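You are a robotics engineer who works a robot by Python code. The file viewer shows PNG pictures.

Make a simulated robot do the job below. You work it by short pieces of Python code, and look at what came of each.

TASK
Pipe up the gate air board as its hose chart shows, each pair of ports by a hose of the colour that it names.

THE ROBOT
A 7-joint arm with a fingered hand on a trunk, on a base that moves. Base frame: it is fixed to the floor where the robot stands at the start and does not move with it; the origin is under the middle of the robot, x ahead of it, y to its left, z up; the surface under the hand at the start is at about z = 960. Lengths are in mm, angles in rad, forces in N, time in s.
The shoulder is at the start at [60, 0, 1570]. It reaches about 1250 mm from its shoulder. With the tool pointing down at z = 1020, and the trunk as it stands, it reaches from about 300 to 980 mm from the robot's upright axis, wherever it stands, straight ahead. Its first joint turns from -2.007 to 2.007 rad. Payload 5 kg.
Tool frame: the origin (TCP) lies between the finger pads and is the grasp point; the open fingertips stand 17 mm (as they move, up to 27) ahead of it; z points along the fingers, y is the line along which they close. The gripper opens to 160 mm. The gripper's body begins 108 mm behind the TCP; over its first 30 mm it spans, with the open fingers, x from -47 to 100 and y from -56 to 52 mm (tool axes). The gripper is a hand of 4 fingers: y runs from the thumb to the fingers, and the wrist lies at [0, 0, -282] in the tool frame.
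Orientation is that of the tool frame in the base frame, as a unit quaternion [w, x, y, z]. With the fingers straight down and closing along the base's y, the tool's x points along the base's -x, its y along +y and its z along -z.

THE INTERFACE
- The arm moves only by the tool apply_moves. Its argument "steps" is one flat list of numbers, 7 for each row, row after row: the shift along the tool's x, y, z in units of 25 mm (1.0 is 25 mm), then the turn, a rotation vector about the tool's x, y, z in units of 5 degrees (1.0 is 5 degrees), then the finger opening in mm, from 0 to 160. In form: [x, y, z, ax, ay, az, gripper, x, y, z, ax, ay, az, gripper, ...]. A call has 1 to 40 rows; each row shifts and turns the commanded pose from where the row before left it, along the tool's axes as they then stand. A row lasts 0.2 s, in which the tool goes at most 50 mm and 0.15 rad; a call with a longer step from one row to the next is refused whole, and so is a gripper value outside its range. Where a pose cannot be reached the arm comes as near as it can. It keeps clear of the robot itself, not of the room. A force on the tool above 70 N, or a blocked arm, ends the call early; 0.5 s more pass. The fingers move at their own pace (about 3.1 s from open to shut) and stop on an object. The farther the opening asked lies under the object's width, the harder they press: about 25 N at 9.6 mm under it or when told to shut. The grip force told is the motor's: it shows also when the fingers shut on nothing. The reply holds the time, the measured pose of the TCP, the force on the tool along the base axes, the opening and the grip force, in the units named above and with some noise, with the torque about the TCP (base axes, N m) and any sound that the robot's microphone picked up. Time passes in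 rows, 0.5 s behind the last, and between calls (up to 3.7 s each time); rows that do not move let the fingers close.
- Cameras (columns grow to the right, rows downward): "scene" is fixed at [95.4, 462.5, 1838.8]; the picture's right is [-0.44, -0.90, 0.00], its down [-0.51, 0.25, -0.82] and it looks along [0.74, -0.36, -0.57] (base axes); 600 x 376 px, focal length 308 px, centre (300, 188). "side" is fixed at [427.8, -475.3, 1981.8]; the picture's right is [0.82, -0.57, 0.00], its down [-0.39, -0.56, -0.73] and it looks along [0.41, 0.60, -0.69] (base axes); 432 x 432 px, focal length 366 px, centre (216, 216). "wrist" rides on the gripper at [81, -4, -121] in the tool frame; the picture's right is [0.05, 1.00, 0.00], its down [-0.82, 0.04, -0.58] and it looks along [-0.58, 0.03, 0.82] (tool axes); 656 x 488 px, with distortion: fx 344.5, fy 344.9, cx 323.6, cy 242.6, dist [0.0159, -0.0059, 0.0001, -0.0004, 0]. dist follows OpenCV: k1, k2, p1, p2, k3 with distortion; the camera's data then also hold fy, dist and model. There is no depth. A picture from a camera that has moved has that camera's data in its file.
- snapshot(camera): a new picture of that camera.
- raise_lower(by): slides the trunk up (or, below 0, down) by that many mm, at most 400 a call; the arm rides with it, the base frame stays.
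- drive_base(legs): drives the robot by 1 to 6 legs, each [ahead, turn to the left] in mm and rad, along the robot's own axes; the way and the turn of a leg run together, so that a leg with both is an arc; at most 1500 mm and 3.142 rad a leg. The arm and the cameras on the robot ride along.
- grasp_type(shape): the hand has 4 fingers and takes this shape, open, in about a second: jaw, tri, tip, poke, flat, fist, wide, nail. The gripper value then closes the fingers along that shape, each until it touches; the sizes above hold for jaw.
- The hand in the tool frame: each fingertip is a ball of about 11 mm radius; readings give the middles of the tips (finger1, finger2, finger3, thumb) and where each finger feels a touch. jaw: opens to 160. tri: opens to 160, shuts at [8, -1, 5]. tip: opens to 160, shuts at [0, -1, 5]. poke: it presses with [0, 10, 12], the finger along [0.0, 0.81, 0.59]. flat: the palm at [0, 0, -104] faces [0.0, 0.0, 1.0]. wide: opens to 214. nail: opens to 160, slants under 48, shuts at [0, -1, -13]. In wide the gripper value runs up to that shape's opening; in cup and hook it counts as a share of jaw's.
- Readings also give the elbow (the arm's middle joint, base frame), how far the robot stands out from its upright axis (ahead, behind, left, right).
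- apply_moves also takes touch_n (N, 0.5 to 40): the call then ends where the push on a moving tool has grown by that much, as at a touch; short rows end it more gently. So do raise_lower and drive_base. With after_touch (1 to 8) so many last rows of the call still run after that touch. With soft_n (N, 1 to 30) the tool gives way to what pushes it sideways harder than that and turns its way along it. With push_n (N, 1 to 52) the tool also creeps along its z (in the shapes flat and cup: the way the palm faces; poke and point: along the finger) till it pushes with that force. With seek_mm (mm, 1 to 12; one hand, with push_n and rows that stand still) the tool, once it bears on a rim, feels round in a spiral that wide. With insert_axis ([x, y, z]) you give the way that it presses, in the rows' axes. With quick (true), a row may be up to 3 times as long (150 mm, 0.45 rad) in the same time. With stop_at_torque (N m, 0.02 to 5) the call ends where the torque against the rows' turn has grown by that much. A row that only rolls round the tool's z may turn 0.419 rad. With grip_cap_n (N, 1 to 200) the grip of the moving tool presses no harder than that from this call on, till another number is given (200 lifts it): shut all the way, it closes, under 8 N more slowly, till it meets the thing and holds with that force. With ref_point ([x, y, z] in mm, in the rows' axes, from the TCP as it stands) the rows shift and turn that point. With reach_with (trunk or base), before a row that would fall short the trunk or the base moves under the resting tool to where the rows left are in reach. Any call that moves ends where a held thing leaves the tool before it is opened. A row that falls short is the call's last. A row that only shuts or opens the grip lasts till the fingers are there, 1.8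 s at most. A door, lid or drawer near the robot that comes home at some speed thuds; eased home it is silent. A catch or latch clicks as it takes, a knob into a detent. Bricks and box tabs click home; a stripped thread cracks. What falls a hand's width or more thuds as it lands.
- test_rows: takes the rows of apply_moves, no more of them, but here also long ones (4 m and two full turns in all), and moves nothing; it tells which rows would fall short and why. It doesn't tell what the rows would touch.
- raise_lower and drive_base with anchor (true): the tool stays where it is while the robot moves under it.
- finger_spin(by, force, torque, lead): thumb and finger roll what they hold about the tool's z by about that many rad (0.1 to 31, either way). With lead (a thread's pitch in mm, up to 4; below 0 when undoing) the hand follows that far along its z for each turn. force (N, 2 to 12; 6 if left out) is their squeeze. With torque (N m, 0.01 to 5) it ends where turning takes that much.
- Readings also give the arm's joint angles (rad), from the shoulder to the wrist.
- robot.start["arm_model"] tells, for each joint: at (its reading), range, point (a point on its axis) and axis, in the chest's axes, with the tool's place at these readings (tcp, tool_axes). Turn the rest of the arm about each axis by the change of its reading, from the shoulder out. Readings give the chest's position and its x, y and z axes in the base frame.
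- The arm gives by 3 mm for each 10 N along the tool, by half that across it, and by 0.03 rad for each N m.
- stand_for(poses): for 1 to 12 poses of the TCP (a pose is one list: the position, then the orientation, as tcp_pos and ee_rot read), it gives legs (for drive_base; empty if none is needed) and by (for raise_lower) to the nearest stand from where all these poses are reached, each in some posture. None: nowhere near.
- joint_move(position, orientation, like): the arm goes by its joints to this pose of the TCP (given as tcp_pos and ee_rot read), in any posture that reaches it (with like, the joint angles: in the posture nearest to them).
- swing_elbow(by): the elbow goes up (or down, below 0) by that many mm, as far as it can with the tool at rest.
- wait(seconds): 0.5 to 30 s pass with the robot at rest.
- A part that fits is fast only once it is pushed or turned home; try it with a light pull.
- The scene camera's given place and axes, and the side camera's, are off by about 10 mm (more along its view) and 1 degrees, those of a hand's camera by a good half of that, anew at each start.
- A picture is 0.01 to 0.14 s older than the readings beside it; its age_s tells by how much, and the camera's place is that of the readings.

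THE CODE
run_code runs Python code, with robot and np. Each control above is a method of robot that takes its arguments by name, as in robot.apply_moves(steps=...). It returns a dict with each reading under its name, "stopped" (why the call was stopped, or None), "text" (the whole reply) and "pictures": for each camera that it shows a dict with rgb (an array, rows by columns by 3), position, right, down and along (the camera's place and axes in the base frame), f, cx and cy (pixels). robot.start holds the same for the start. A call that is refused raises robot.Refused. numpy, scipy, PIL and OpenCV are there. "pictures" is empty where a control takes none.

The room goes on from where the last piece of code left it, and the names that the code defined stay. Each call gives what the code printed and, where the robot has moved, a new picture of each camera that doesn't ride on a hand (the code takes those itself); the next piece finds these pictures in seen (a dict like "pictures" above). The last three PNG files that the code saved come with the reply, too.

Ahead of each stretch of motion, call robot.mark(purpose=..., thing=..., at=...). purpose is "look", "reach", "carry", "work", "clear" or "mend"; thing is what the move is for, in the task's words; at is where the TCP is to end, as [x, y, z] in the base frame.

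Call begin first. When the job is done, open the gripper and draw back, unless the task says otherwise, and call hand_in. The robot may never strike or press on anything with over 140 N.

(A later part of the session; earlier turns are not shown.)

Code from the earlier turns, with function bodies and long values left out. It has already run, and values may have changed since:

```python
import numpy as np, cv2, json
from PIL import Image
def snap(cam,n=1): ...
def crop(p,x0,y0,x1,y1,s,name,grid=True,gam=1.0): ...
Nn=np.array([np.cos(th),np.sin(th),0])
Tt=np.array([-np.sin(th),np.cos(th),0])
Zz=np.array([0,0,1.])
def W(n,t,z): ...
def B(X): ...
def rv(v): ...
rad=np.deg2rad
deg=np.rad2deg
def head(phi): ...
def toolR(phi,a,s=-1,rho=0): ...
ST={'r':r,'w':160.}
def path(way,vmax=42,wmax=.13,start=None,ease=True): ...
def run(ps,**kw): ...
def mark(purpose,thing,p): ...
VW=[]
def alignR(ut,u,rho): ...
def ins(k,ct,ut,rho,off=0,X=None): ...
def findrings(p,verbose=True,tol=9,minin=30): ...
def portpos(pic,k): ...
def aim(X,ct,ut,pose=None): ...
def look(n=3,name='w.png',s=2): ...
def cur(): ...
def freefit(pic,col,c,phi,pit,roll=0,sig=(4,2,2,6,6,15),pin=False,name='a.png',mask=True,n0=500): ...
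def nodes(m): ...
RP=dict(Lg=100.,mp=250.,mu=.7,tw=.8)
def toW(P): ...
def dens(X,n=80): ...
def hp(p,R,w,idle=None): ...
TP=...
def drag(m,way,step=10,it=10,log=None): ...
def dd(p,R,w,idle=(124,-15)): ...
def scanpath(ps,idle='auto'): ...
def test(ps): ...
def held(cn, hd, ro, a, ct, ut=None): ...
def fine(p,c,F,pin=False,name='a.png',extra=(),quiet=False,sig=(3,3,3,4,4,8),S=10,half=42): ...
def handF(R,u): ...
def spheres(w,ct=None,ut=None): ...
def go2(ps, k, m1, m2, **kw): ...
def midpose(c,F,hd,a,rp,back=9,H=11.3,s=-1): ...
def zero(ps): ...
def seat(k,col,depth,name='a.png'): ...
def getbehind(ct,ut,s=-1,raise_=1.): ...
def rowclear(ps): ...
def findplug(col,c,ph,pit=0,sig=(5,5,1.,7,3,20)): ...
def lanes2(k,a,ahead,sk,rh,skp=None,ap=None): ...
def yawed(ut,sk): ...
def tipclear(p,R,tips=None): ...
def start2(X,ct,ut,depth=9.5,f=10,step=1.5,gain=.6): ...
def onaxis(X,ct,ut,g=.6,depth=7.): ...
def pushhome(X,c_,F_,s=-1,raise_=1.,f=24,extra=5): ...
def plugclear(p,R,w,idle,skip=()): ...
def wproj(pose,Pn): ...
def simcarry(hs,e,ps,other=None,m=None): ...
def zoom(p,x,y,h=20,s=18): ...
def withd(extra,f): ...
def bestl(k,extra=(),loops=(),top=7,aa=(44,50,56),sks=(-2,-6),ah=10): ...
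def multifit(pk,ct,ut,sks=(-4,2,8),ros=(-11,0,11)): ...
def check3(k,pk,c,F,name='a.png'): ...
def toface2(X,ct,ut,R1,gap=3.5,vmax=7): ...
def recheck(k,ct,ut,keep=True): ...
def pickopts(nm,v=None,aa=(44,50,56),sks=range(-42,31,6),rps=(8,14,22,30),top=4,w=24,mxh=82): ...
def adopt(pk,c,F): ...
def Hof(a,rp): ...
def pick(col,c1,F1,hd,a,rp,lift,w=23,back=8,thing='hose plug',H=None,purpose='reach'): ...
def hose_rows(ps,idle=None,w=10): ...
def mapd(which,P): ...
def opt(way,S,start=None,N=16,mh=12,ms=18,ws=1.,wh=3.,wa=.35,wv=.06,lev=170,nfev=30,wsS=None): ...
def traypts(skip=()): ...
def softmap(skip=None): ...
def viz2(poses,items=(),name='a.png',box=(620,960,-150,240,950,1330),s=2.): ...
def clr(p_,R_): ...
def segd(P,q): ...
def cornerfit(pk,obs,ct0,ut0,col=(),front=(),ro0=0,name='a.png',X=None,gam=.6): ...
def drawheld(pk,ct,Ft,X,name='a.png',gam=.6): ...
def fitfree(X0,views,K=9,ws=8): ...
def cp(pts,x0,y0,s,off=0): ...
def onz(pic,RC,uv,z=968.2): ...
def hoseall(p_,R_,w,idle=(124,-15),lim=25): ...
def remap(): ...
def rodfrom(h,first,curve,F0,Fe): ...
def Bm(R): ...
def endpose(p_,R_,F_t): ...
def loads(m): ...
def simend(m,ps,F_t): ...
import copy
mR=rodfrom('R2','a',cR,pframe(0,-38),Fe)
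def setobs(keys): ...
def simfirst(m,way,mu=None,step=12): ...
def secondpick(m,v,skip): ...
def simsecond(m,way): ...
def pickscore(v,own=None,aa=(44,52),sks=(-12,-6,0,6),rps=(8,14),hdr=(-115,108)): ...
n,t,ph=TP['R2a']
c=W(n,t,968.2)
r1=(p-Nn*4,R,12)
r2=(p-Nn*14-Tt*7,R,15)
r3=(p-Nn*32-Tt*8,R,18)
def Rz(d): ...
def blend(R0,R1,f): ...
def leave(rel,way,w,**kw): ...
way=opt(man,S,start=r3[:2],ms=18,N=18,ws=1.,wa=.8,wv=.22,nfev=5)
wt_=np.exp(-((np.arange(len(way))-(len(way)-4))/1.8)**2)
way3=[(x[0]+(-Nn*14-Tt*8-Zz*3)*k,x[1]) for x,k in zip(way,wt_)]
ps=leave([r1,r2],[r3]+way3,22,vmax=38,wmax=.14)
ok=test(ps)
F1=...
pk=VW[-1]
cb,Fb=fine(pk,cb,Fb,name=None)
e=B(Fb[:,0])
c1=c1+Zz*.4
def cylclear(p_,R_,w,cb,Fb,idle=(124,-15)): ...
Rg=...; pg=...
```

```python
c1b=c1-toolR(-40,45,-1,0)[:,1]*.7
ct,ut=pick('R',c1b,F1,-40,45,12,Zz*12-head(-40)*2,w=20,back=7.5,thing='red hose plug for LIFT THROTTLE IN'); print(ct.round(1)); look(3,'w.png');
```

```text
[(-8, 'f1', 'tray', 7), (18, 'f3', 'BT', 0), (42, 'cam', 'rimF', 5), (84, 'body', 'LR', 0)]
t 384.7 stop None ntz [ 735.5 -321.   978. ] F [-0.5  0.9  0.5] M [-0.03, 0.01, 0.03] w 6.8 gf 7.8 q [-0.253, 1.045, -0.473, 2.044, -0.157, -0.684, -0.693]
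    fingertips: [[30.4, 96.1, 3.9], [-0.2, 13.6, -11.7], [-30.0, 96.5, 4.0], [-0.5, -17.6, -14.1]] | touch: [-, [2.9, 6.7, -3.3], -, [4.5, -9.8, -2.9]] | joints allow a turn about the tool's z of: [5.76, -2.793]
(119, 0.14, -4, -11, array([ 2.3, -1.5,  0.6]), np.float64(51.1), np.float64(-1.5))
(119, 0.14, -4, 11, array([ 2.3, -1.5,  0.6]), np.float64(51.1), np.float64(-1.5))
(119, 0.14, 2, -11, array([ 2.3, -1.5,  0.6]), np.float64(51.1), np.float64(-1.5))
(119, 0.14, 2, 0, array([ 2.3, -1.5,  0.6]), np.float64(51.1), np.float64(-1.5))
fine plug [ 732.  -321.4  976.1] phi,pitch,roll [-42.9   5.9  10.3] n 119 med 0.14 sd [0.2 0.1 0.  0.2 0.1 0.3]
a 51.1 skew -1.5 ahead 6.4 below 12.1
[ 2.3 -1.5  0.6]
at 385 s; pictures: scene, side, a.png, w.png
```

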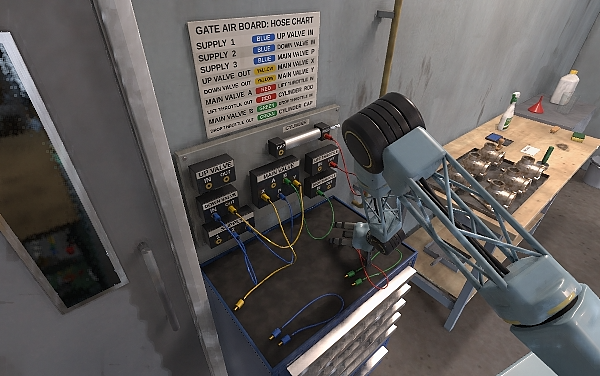

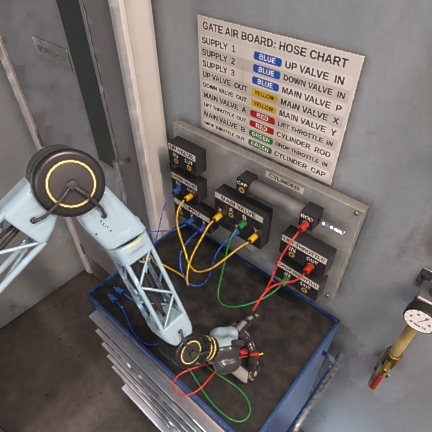

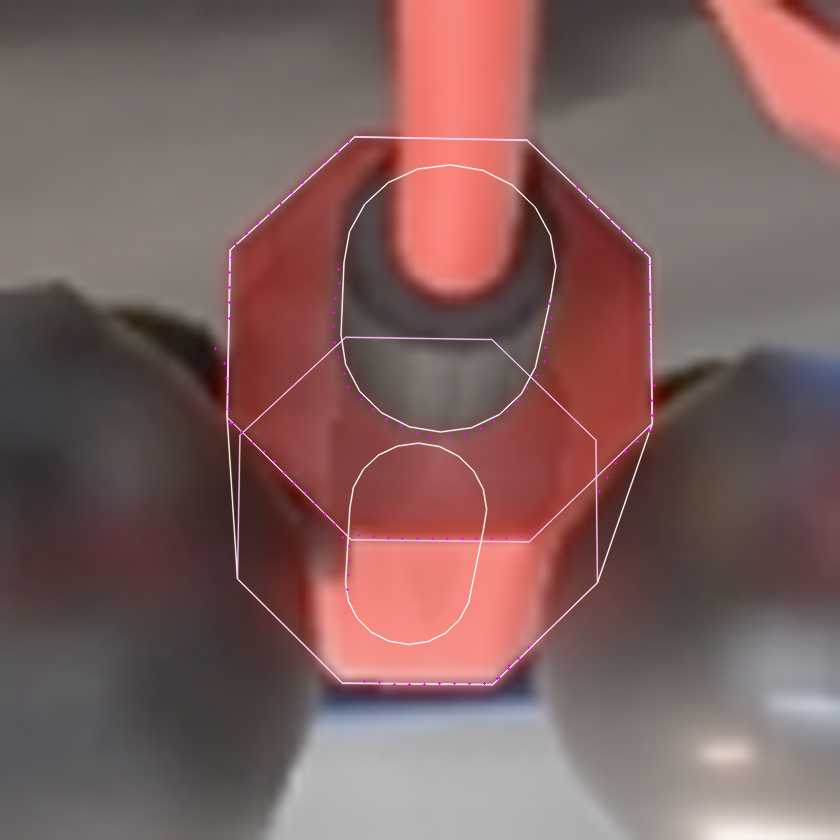

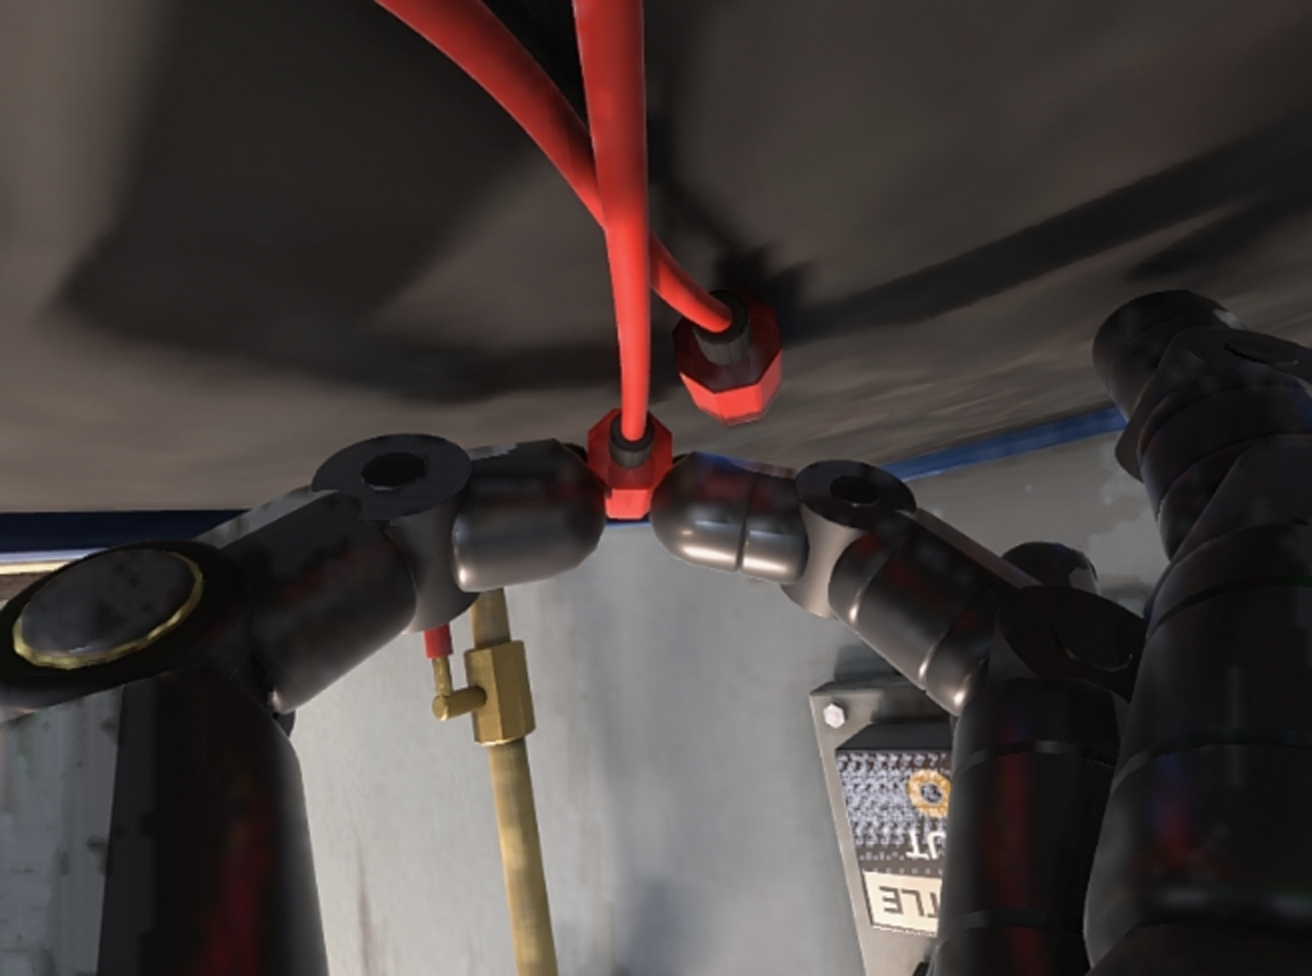

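```python
for sk in (-1.5,-3,-5): lanes2('LI',51,6.4,sk,range(-68,-53,2))
TP.pop('R2a'); softmap([]); S=spheres(10,ct,ut); ut_y=yawed(ut,-4)
goal=ins('LI',ct,ut_y,-62,40); p0,R0=cur()
v1=(p0+Zz*28-Nn*22+Tt*2,R0)
man=[held((665,-285,1090),-28,0,48,ct),(W(690,-235,1190),ins('LI',ct,ut_y,-30,0)[1]),(W(790,-250,1225),ins('LI',ct,ut_y,-55,0)[1]),goal]
way=opt(man,S,start=v1,ms=20,N=16,ws=1.2,wa=.7,wv=.16,nfev=12)
ps=zero(path([(p_,R_,0) for p_,R_ in [v1]+way],vmax=34,wmax=.13)); test(ps); hose_rows(ps)
def plugway(ps,ro0):
    o=[]
    for p_,R_,_ in ps:
        F_=Bm(R_@ST['Ft']); o.append((B(p_+R_@ct),F_))
    return o
def simheld(m,ps,mu=.55,step=6):
    m=copy.deepcopy(m); p0,R0=cur(); Frel=Bm(R0).T@m['R'][0]; mu0=RP['mu']; RP['mu']=mu
    u=Bm(R0).T@(-B(R0@ut)); ax=np.cross(Frel[:,0],u); Frel=rv(ax)@Frel
    m=drag(m,[(B(p_+R_@ct),Bm(R_)@Frel) for p_,R_,_ in ps],step=step,it=8); RP['mu']=mu0
    e=nodes(m)[-1]; return m,(round(e[0]),round(e[1]),round(deg(np.arctan2(m['R'][-1][1,0],m['R'][-1][0,0]))))
m_,v=simheld(mR,ps+[(*ins('LI',ct,ut_y,-62,0),0)]); print(v,pickscore(v,dens(nodes(m_)[:-5],100)))
viz2([(*ins('LI',ct,ut_y,-62,0),10,None)],[('m',nodes(m_))],s=1.3,name='a.png',box=(490,960,-440,40,950,1400))
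```

```text
LI a 51 ah 6.4 sk -1.5 None -68:2/8/22(f1-plugTI)[5 f1-BT] -66:5/7/21[9 f1-BT] -64:6/6/20 -62:6/5/18 -60:5/3/17(f3-plugY) -58:4/2/16(f3-plugY) -56:3/1/14(f3-plugY)[9 f3-DY] -54:3/0/13(f3-plugY)[9 f3-DY]
LI a 51 ah 6.4 sk -3 None -68:2/10/24(f3-DROP)[3 f1-BT] -66:4/9/23(f3-DROP)[6 f1-BT] -64:7/8/22 -62:7/7/21 -60:6/6/19 -58:6/4/18(f3-plugY) -56:5/3/16(f3-plugY) -54:4/2/15(f3-plugY)
LI a 51 ah 6.4 sk -5 None -68:-1/13/26(f3-DROP)[-1 f1-BT] -66:2/12/25(f3-DROP)[2 f1-BT] -64:5/10/24[6 f1-BT] -62:8/9/23 -60:9/8/22 -58:8/7/21 -56:7/6/20 -54:6/5/18
opt 7122 -> 3441 it 11
19 rows [(6, 'f1', 'BT', 18), (14, 'f1', 'tray', 0), (15, 'th', 'LR', 17), (26, 'f3', 'DROP', 18), (35, 'f3', 'plugY', 18), (48, 'cam', 'rimF', 0)] 
  every row is in reach
fingertips at the last pose, as now bent (base frame): [[888.0, -51.0, 1119.0], [908.0, -52.0, 1206.0], [924.0, -5.0, 1131.0], [911.0, -64.0, 1235.0]]
[ 725. -321.  990.] hd -29 pit 43 {'BT': (24, 'f3')} (14, 'f1', 'tray')
[ 707. -322. 1010.] hd -28 pit 42 {'BT': (18, 'f3')} (35, 'f1', 'tray')
[ 686. -329. 1031.] hd -27 pit 38 {} (55, 'f1', 'tray')
[ 674. -330. 1052.] hd -24 pit 34 {} (67, 'cam', 'rimF')
[ 669. -327. 1071.] hd -22 pit 31 {} (78, 'cam', 'rimF')
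[ 667. -321. 1090.] hd -20 pit 29 {} (90, 'cam', 'rimF')
[ 668. -314. 1108.] hd -19 pit 26 {} (99, 'f2', 'tray')
[ 672. -306. 1126.] hd -19 pit 25 {} (99, 'f2', 'tray')
[ 678. -297. 1143.] hd -19 pit 23 {} (99, 'f2', 'tray')
[ 687. -288. 1158.] hd -19 pit 22 {} (99, 'f2', 'tray')
[ 698. -279. 1172.] hd -20 pit 20 {} (99, 'f2', 'tray')
[ 712. -272. 1186.] hd -22 pit 19 {'LR': (20, 'th')} (99, 'f2', 'tray')
[ 730. -265. 1198.] hd -24 pit 18 {'LR': (19, 'th')} (99, 'f2', 'tray')
[ 755. -260. 1209.] hd -26 pit 17 {'LR': (23, 'th'), 'BT': (21, 'f1')} (99, 'f2', 'tray')
[ 785. -258. 1216.] hd -30 pit 17 {'LR': (23, 'nails'), 'BT': (17, 'f1')} (91, 'f3', 'plugY')
[ 817. -259. 1219.] hd -33 pit 18 {'LR': (20, 'th'), 'BT': (17, 'f1')} (70, 'f3', 'plugY')
[ 849. -266. 1217.] hd -39 pit 19 {'LR': (18, 'th'), 'BT': (16, 'f1')} (56, 'f3', 'MAIN')
[ 868. -276. 1214.] hd -45 pit 21 {'LR': (15, 'th'), 'BT': (9, 'f1')} (37, 'f3', 'DROP')
[ 876. -281. 1213.] hd -48 pit 21 {'LR': (17, 'th'), 'BT': (6, 'f1')} (26, 'f3', 'DROP')
(811, -318, -41) (np.float64(0.2), 52, -35, 14, 11, 60)
at 385 s; pictures: scene, side, a.png
```

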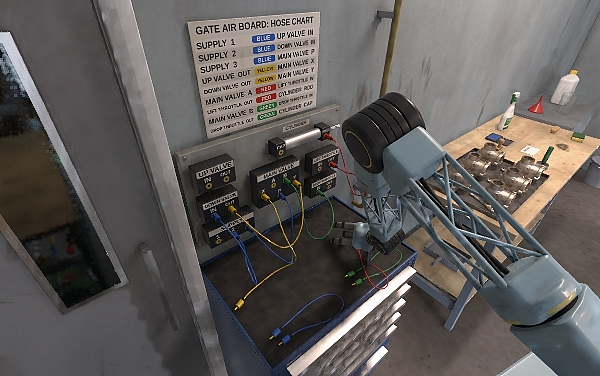

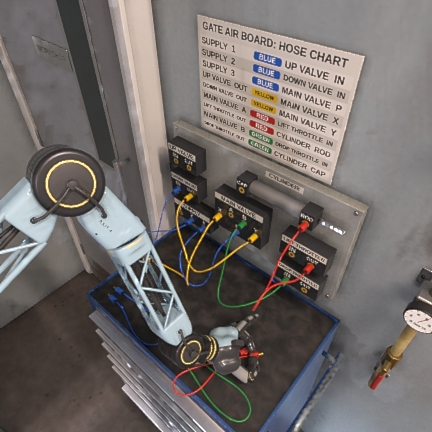

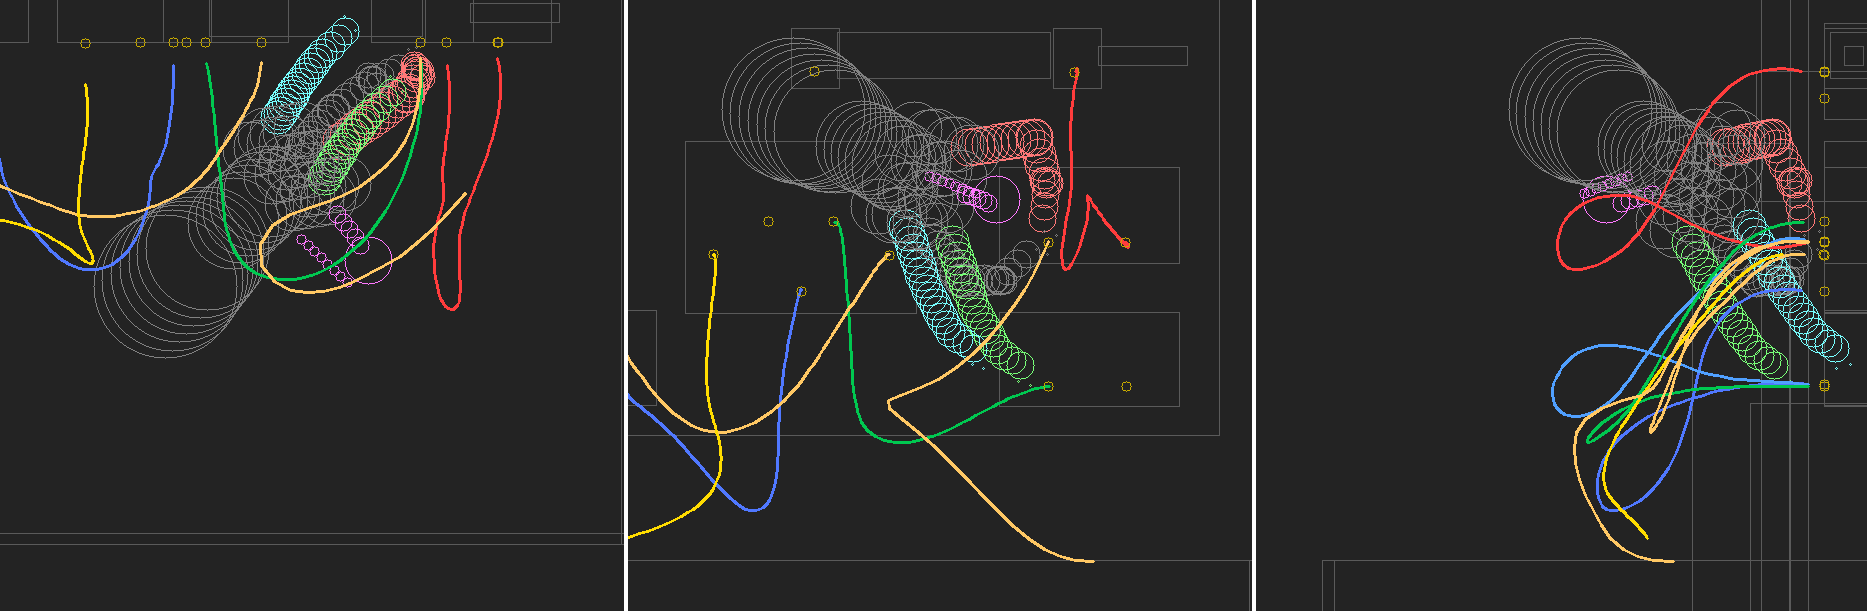

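```python
mark('carry','red hose plug to LIFT THROTTLE IN',ins('LI',ct,ut_y,-62,0)[0])
r=run(ps,grip_cap_n=17)
pk=look(8); p,R=pk['tcp']; c,F=p+R@ct,R@ST['Ft']; X,ct,ut=check3('LI',pk,c,F)
pc=snap('scene',6); pd_=snap('side',6)
Image.fromarray(np.hstack([crop(pc,260,130,430,300,5.3,None,gam=.8),crop(pd_,170,210,340,380,5.3,None,gam=.8)])).save('b.png')
```

```text
t 389.2 stop None ntz [ 879.2 -280.5 1213.2] F [-0.1 -0.2  0.3] M [0.0, -0.05, 0.01] w 5.0 gf 8.1 q [-0.913, 1.244, -1.161, 1.848, 0.155, -0.23, -1.813]
    fingertips: [[30.6, 93.0, 4.8], [-0.3, 12.8, -10.7], [-29.8, 93.6, 5.3], [-0.1, -17.6, -14.5]] | touch: [-, [4.8, 6.9, -2.1], -, [3.1, -9.0, -1.9]] | joints allow a turn about the tool's z of: [6.283, -2.618]
port LI [ 927.4 -284.4 1215.1] shift [ 0.3 -1.1  1.8] ['TO']
ring shift [ 0.03 -0.37] n 16 med 0.03
fine plug [ 877.1 -282.9 1213.7] phi,pitch,roll [  3.8  -1.5 -66.7] n 132 med 0.14 sd [0.2 0.  0.1 0.2 0.3 0.4]
in hand: a 53.4 skew -0.8 ahead 5.8 below 13.0
pin tip - port (n,t,z) [-23.9   3.2  -1.7] yaw,pitch 3.8 -1.5
at 390 s; pictures: scene, side, w.png, a.png, b.png
```

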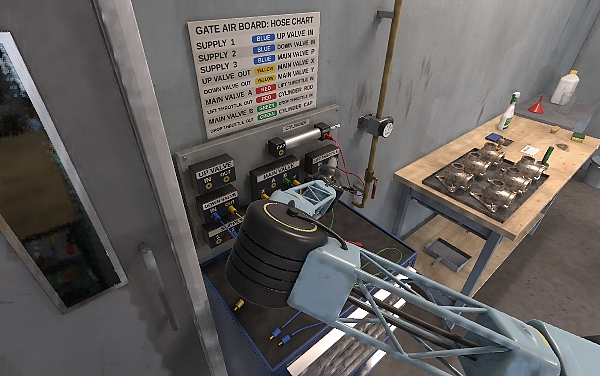

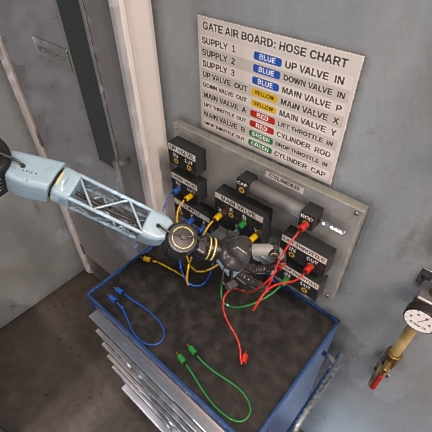

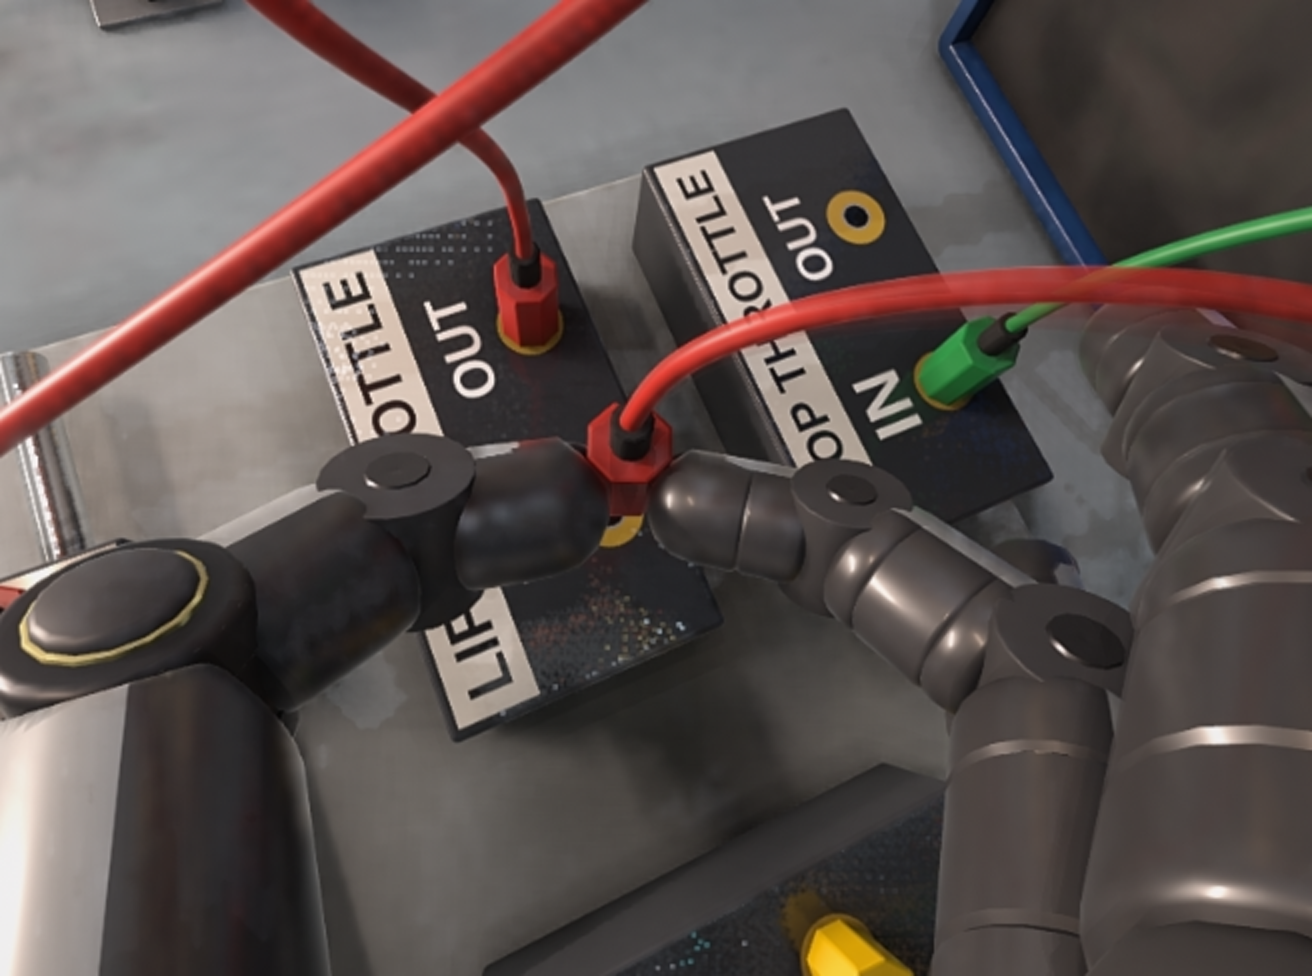

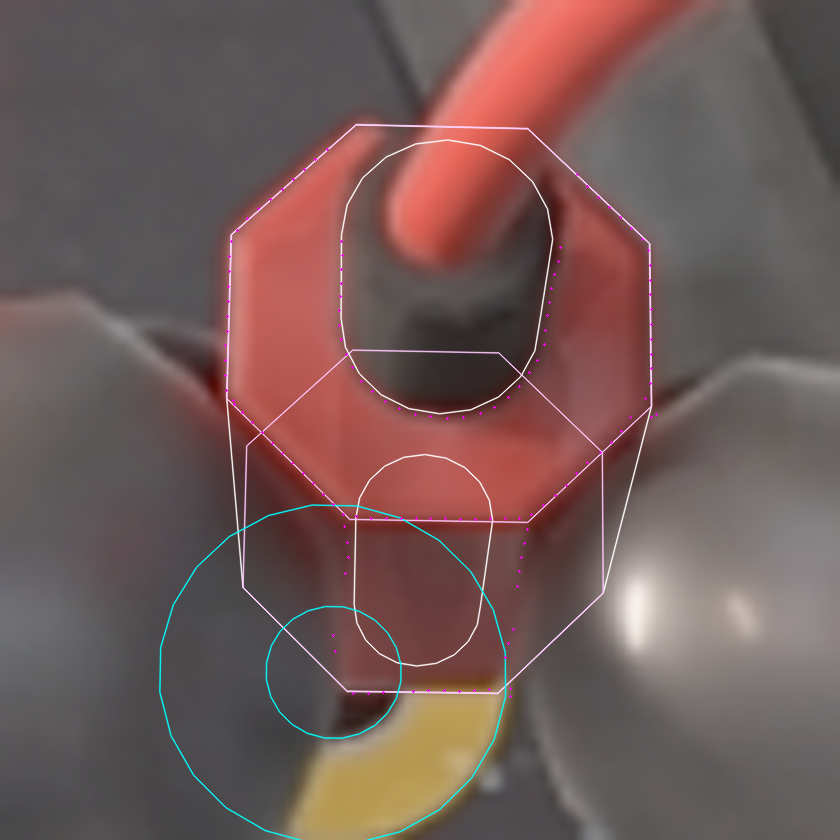

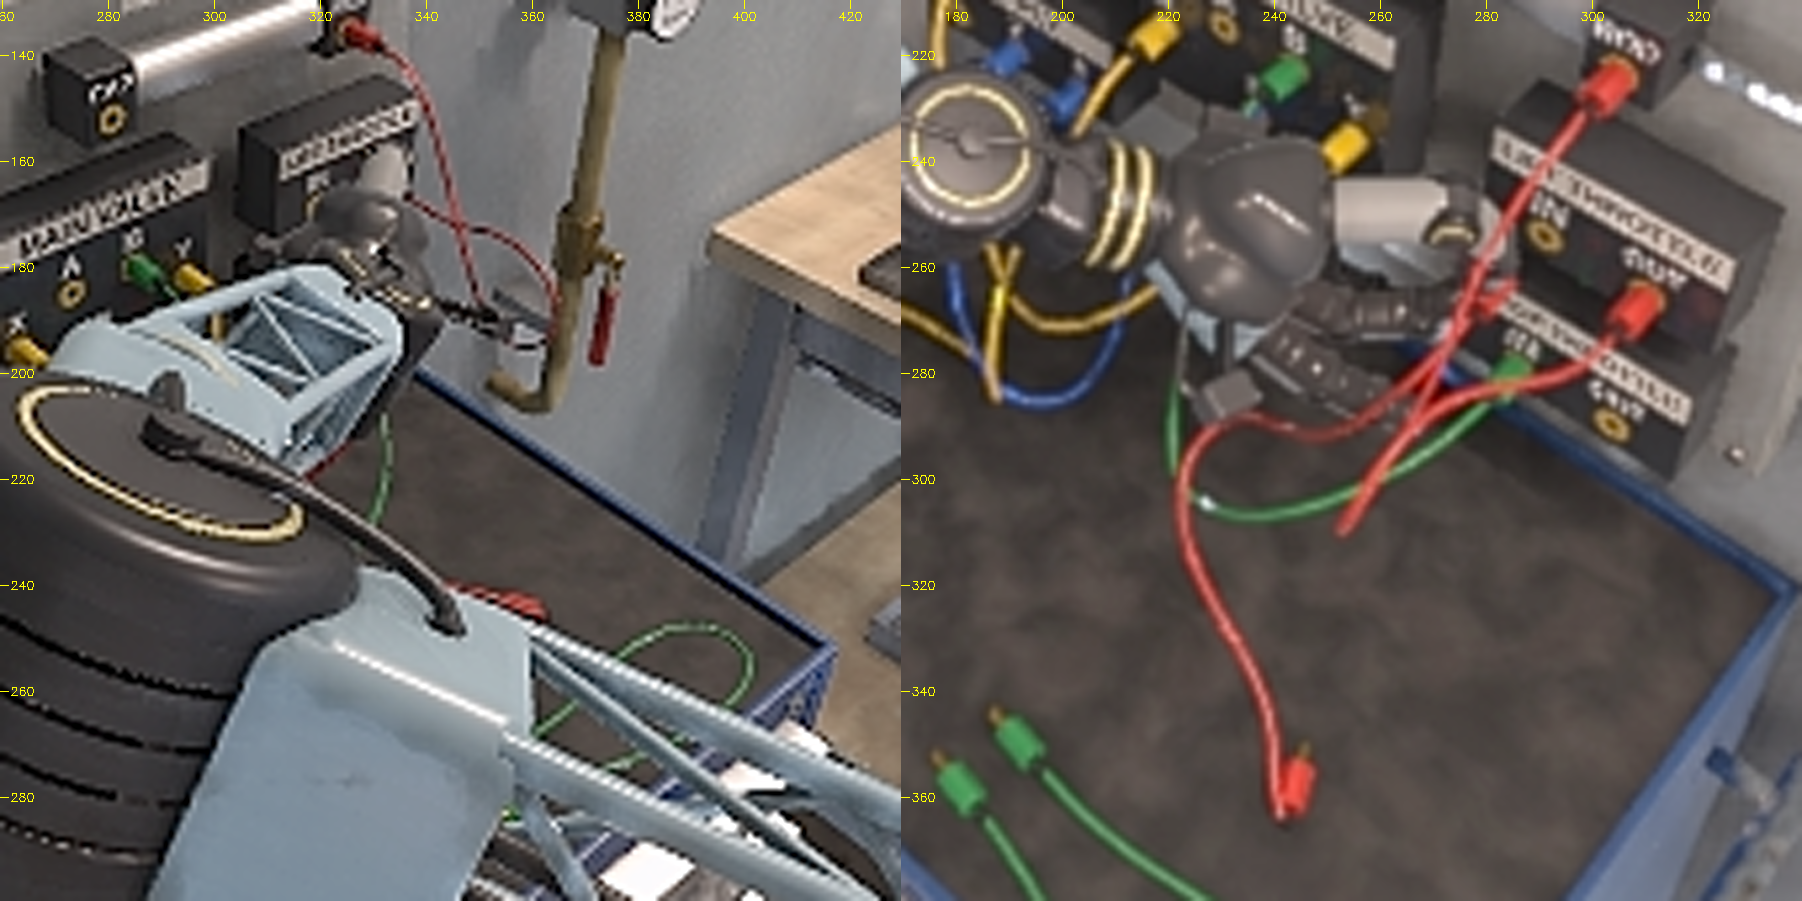

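```python
def tiltR(ct,ut,sk,da,rho):
    a=np.arctan2(-ut[0],ut[2])+rad(da); u=np.array([-np.sin(a)*np.cos(rad(sk)),np.sin(rad(sk)),np.cos(a)*np.cos(rad(sk))]); return alignR(u,Nn,rho)
for sk,da in ((-1,0),(-3,0),(-3,-2),(-4,-1)):
  for rho in (-60,-62,-64,-66):
    R1=tiltR(ct,ut,sk,da,rho); q=X+Nn*8-R1@(ct+ut*26.4); h=[y for y in dd(q,R1,10,None)[0]]; h2=[y for y in dd(q-Nn*2,R1,16)[0]]
    print(sk,da,rho,h,h2,[x[:2] for x in tipclear(q,R1)])
```

```text
-1 0 -60 [(2, 'f3', 'plugY'), (9, 'nails', 'LIFT')] [(1, 'f3', 'plugY'), (10, 'f3', 'MAIN')] [(28.9, 'DROP'), (11.5, 'DROP')]
-1 0 -62 [(2, 'f3', 'plugY'), (9, 'nails', 'LIFT')] [(2, 'f3', 'plugY'), (11, 'nails', 'LIFT')] [(28.9, 'DROP'), (8.8, 'DROP')]
-1 0 -64 [(3, 'f3', 'plugY'), (8, 'f3', 'DROP')] [(3, 'f3', 'plugY'), (11, 'nails', 'LIFT')] [(28.9, 'DROP'), (6.1, 'DROP')]
-1 0 -66 [(4, 'f3', 'plugY'), (5, 'f3', 'DROP')] [(4, 'f3', 'plugY'), (11, 'nails', 'LIFT')] [(28.9, 'DROP'), (3.3, 'DROP')]
-3 0 -60 [(4, 'f3', 'plugY'), (9, 'nails', 'LIFT')] [(4, 'f3', 'plugY'), (11, 'nails', 'LIFT')] [(32.1, 'DROP'), (9.5, 'DROP')]
-3 0 -62 [(5, 'f3', 'plugY'), (9, 'f3', 'DROP')] [(5, 'f3', 'plugY'), (11, 'nails', 'LIFT')] [(32.1, 'DROP'), (6.8, 'DROP')]
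-3 0 -64 [(5, 'f3', 'plugY'), (6, 'f3', 'DROP')] [(6, 'f3', 'plugY'), (11, 'nails', 'LIFT')] [(32.1, 'DROP'), (4.0, 'DROP')]
-3 0 -66 [(3, 'f3', 'DROP'), (6, 'f1', 'plugTI')] [(6, 'f3', 'plugY'), (11, 'nails', 'LIFT')] [(32.1, 'DROP'), (1.1, 'DROP')]
-3 -2 -60 [(7, 'f3', 'plugY'), (9, 'nails', 'LIFT')] [(7, 'f3', 'plugY'), (11, 'nails', 'LIFT')] [(31.4, 'DROP'), (9.3, 'DROP')]
-3 -2 -62 [(8, 'f3', 'DROP'), (8, 'f3', 'plugY')] [(8, 'f3', 'plugY'), (11, 'nails', 'LIFT')] [(31.4, 'DROP'), (6.6, 'DROP')]
-3 -2 -64 [(6, 'f3', 'DROP'), (7, 'f1', 'plugTI')] [(9, 'f3', 'plugY'), (11, 'nails', 'LIFT')] [(31.4, 'DROP'), (3.8, 'DROP')]
-3 -2 -66 [(3, 'f3', 'DROP'), (5, 'f1', 'plugTI')] [(10, 'f3', 'plugY'), (11, 'nails', 'LIFT')] [(31.4, 'DROP'), (0.9, 'DROP')]
-4 -1 -60 [(7, 'f3', 'plugY'), (9, 'nails', 'LIFT')] [(7, 'f3', 'plugY'), (11, 'nails', 'LIFT')] [(33.4, 'DROP'), (8.3, 'DROP')]
-4 -1 -62 [(7, 'f3', 'DROP'), (7, 'f3', 'plugY')] [(7, 'f3', 'plugY'), (11, 'nails', 'LIFT')] [(33.4, 'DROP'), (5.6, 'DROP')]
-4 -1 -64 [(4, 'f3', 'DROP'), (8, 'f1', 'plugTI')] [(9, 'f3', 'plugY'), (11, 'nails', 'LIFT')] [(33.4, 'DROP'), (2.8, 'DROP')]
-4 -1 -66 [(2, 'f3', 'DROP'), (6, 'f1', 'plugTI')] [(9, 'f3', 'plugY'), (11, 'nails', 'LIFT')] [(33.4, 'DROP'), (-0.1, 'DROP')]
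at 390 s; pictures: none, as the robot has not moved
```

```python
R1=tiltR(ct,ut,-3,-2,-60.5)
toface2(X,ct,ut,R1,gap=3.5)
X,ct2,ut2=recheck('LI',ct,ut); look(3,'w.png');
```

```text
t 391.9 stop None ntz [ 899.5 -283.1 1215.1] F [-0.1  0.3 -0.4] M [-0.01, 0.01, 0.01] w 4.6 gf 7.5 q [-0.873, 1.222, -1.136, 1.78, 0.143, -0.169, -1.801]
    fingertips: [[30.5, 94.5, 5.2], [-0.3, 12.8, -10.7], [-30.0, 94.1, 5.2], [-0.7, -17.7, -13.8]] | touch: [-, [3.7, 6.1, -2.4], -, [4.0, -10.3, -1.2]] | joints allow a turn about the tool's z of: [6.283, -2.793]
port LI [ 927.4 -283.  1214. ] shift [0.3 0.3 0.7] ['TO']
ring shift [0.22 0.09] n 12 med 0.04
fine plug [ 896.9 -284.  1215.4] phi,pitch,roll [  4.    0.1 -63.9] n 127 med 0.1 sd [0.2 0.  0.1 0.2 0.3 0.3]
in hand: a 55.2 skew -1.4 ahead 4.4 below 12.4
pin tip - port (n,t,z) [-4.1  0.5  1.4] yaw,pitch 4.0 0.1
plug moved in hand by 1.6 | old plug pose: pin tip - port (n,t,z) [-3.6 -0.5  0.3] yaw,pitch 2.7 -1.2
at 392 s; pictures: scene, side, a.png, w.png
```

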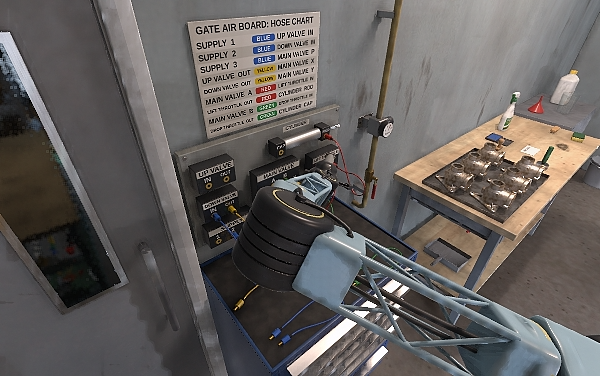

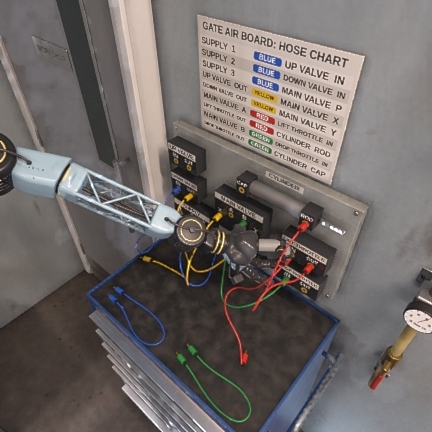

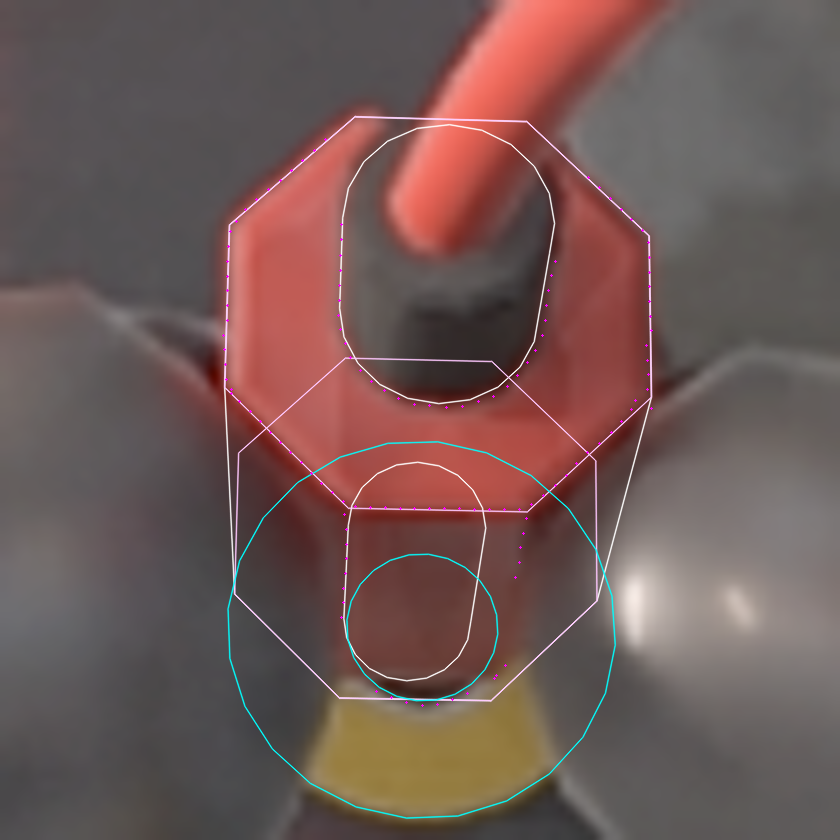

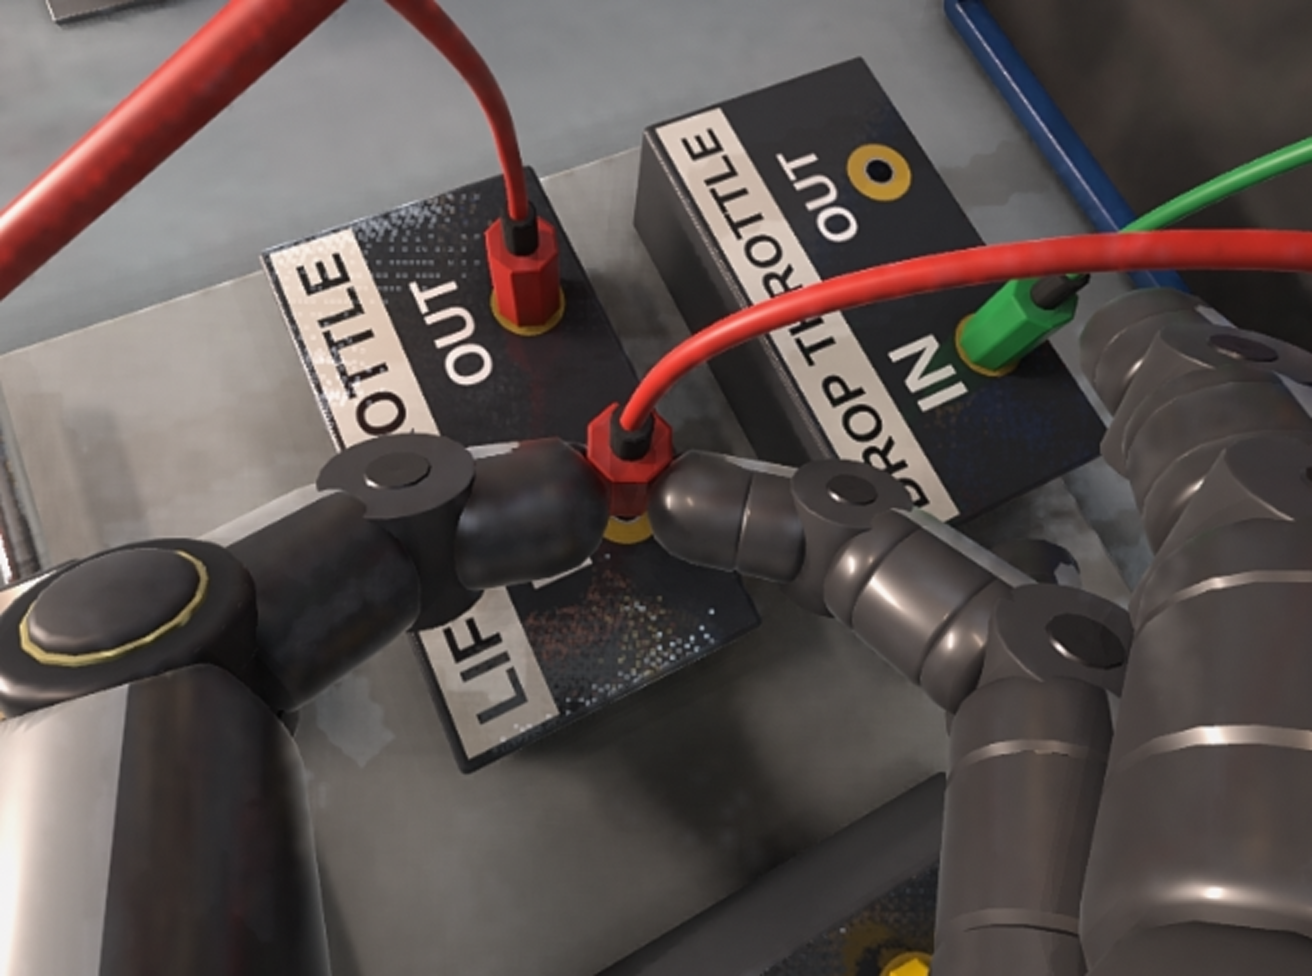

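```python
p,R=cur(); ST['Ft']=R.T@handF(R,R@ut)
mark('work','red hose plug into LIFT THROTTLE IN',cur()[0]+Nn*20)
dep=start2(X,ct,ut,depth=9.3)
pk=look(8,None); findrings(pk,False); X=portpos(pk,'LI'); aim(X,ct,ut); drawheld(pk,ct,ST['Ft'],X)
```

```text
t 394.2 stop None ntz [ 910.9 -282.  1214. ] F [-3.1 -0.7  0.9] M [0.03, -0.02, -0.01] w 4.5 gf 17.7 q [-0.864, 1.232, -1.136, 1.749, 0.143, -0.148, -1.798]
    fingertips: [[30.5, 94.5, 5.2], [-0.3, 12.8, -10.7], [-30.0, 94.1, 5.2], [-0.6, -17.0, -14.4]] | touch: [-, [4.1, 6.3, -2.4], -, [3.2, -8.9, -1.3]] | joints allow a turn about the tool's z of: [6.283, -2.967]
depth about 8.5
port LI [ 927.4 -283.6 1214.6] shift [ 0.4 -0.4  1.3] ['TO']
pin tip - port (n,t,z) [ 7.   0.  -0.7] yaw,pitch 2.6 -1.3
at 394 s; pictures: scene, side, a.png
```

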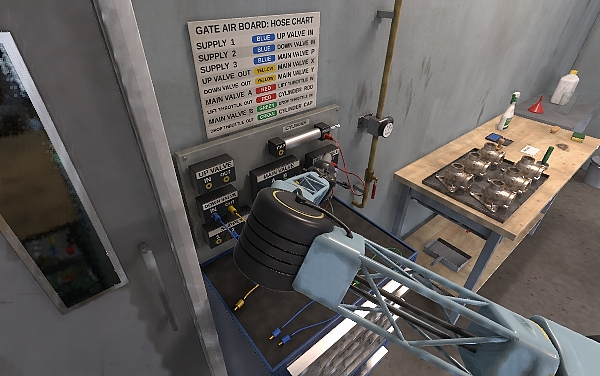

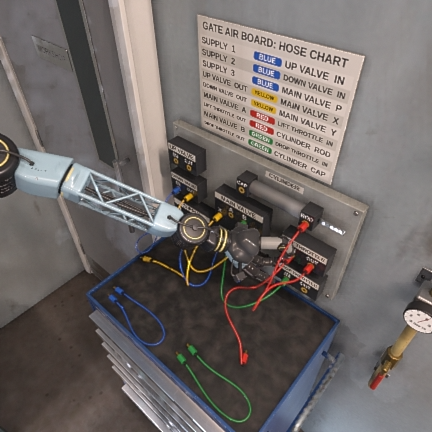

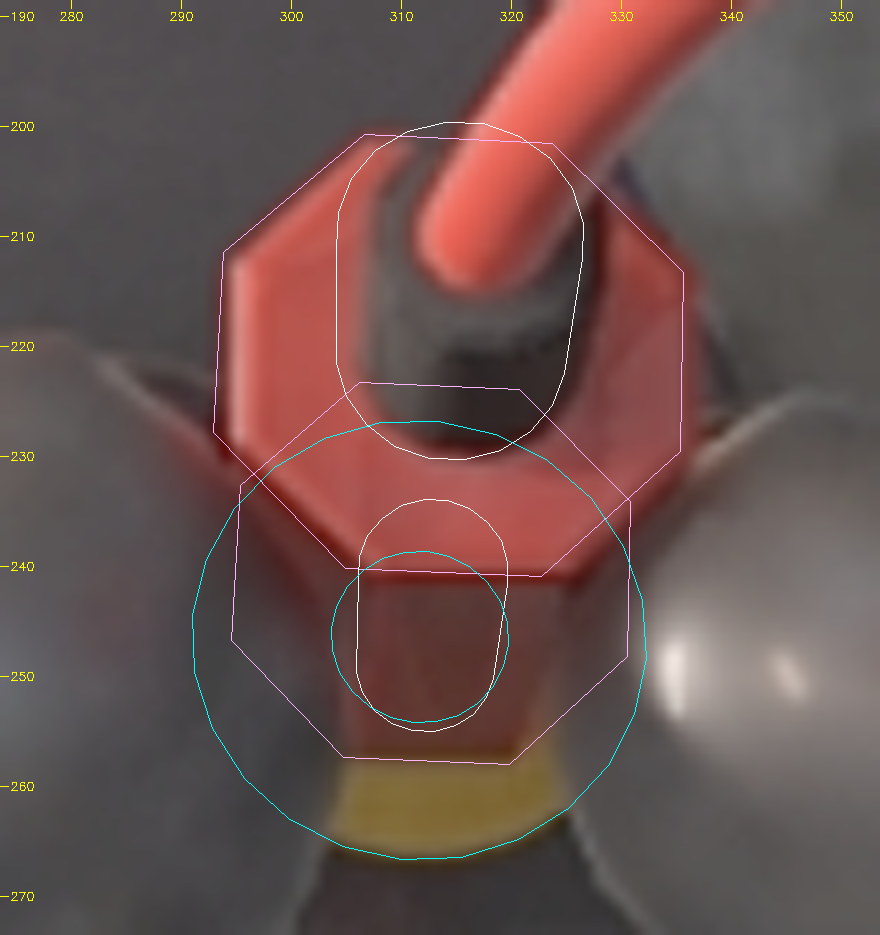

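```python
gb=getbehind(ct,ut); print(scanpath(gb))
run(gb,grip_cap_n=17)
X,c_,F_=seat('LI','R',6.8)
```

```text
shift [-22.9  -6.5  -1.6]
[(6, 'f3', 'plugY', 0), (11, 'nails', 'LIFT', 0), (12, 'f3', 'DY', 0), (15, 'th', 'LR', 3), (25, 'f1', 'BT', 3)]
t 396.7 stop None ntz [ 888.6 -288.  1212.2] F [-1.7  0.4 -0.4] M [-0.01, 0.0, 0.01] w 5.2 gf 0.0 q [-0.873, 1.218, -1.134, 1.808, 0.133, -0.197, -1.794]
    fingertips: [[29.7, 121.6, -11.1], [0.2, 12.2, -12.1], [-30.1, 123.1, -13.5], [-0.2, -14.6, -15.0]] | joints allow a turn about the tool's z of: [6.283, -2.793]
port LI [ 927.2 -284.  1214.1] shift [ 0.1 -0.8  0.8] ['TO']
fine plug [ 906.1 -283.8 1214.1] phi,pitch,roll [  1.2   1.4 -20.5] n 32 med 0.05 sd [0.8 0.1 0.1 0.3 0.5 1.2]
tip-port [5.3 0.8 0.6] back face in tool [-7.9 -0.1  1.8] pinch y 0.2
at 397 s; pictures: scene, side, w.png, a.png
```

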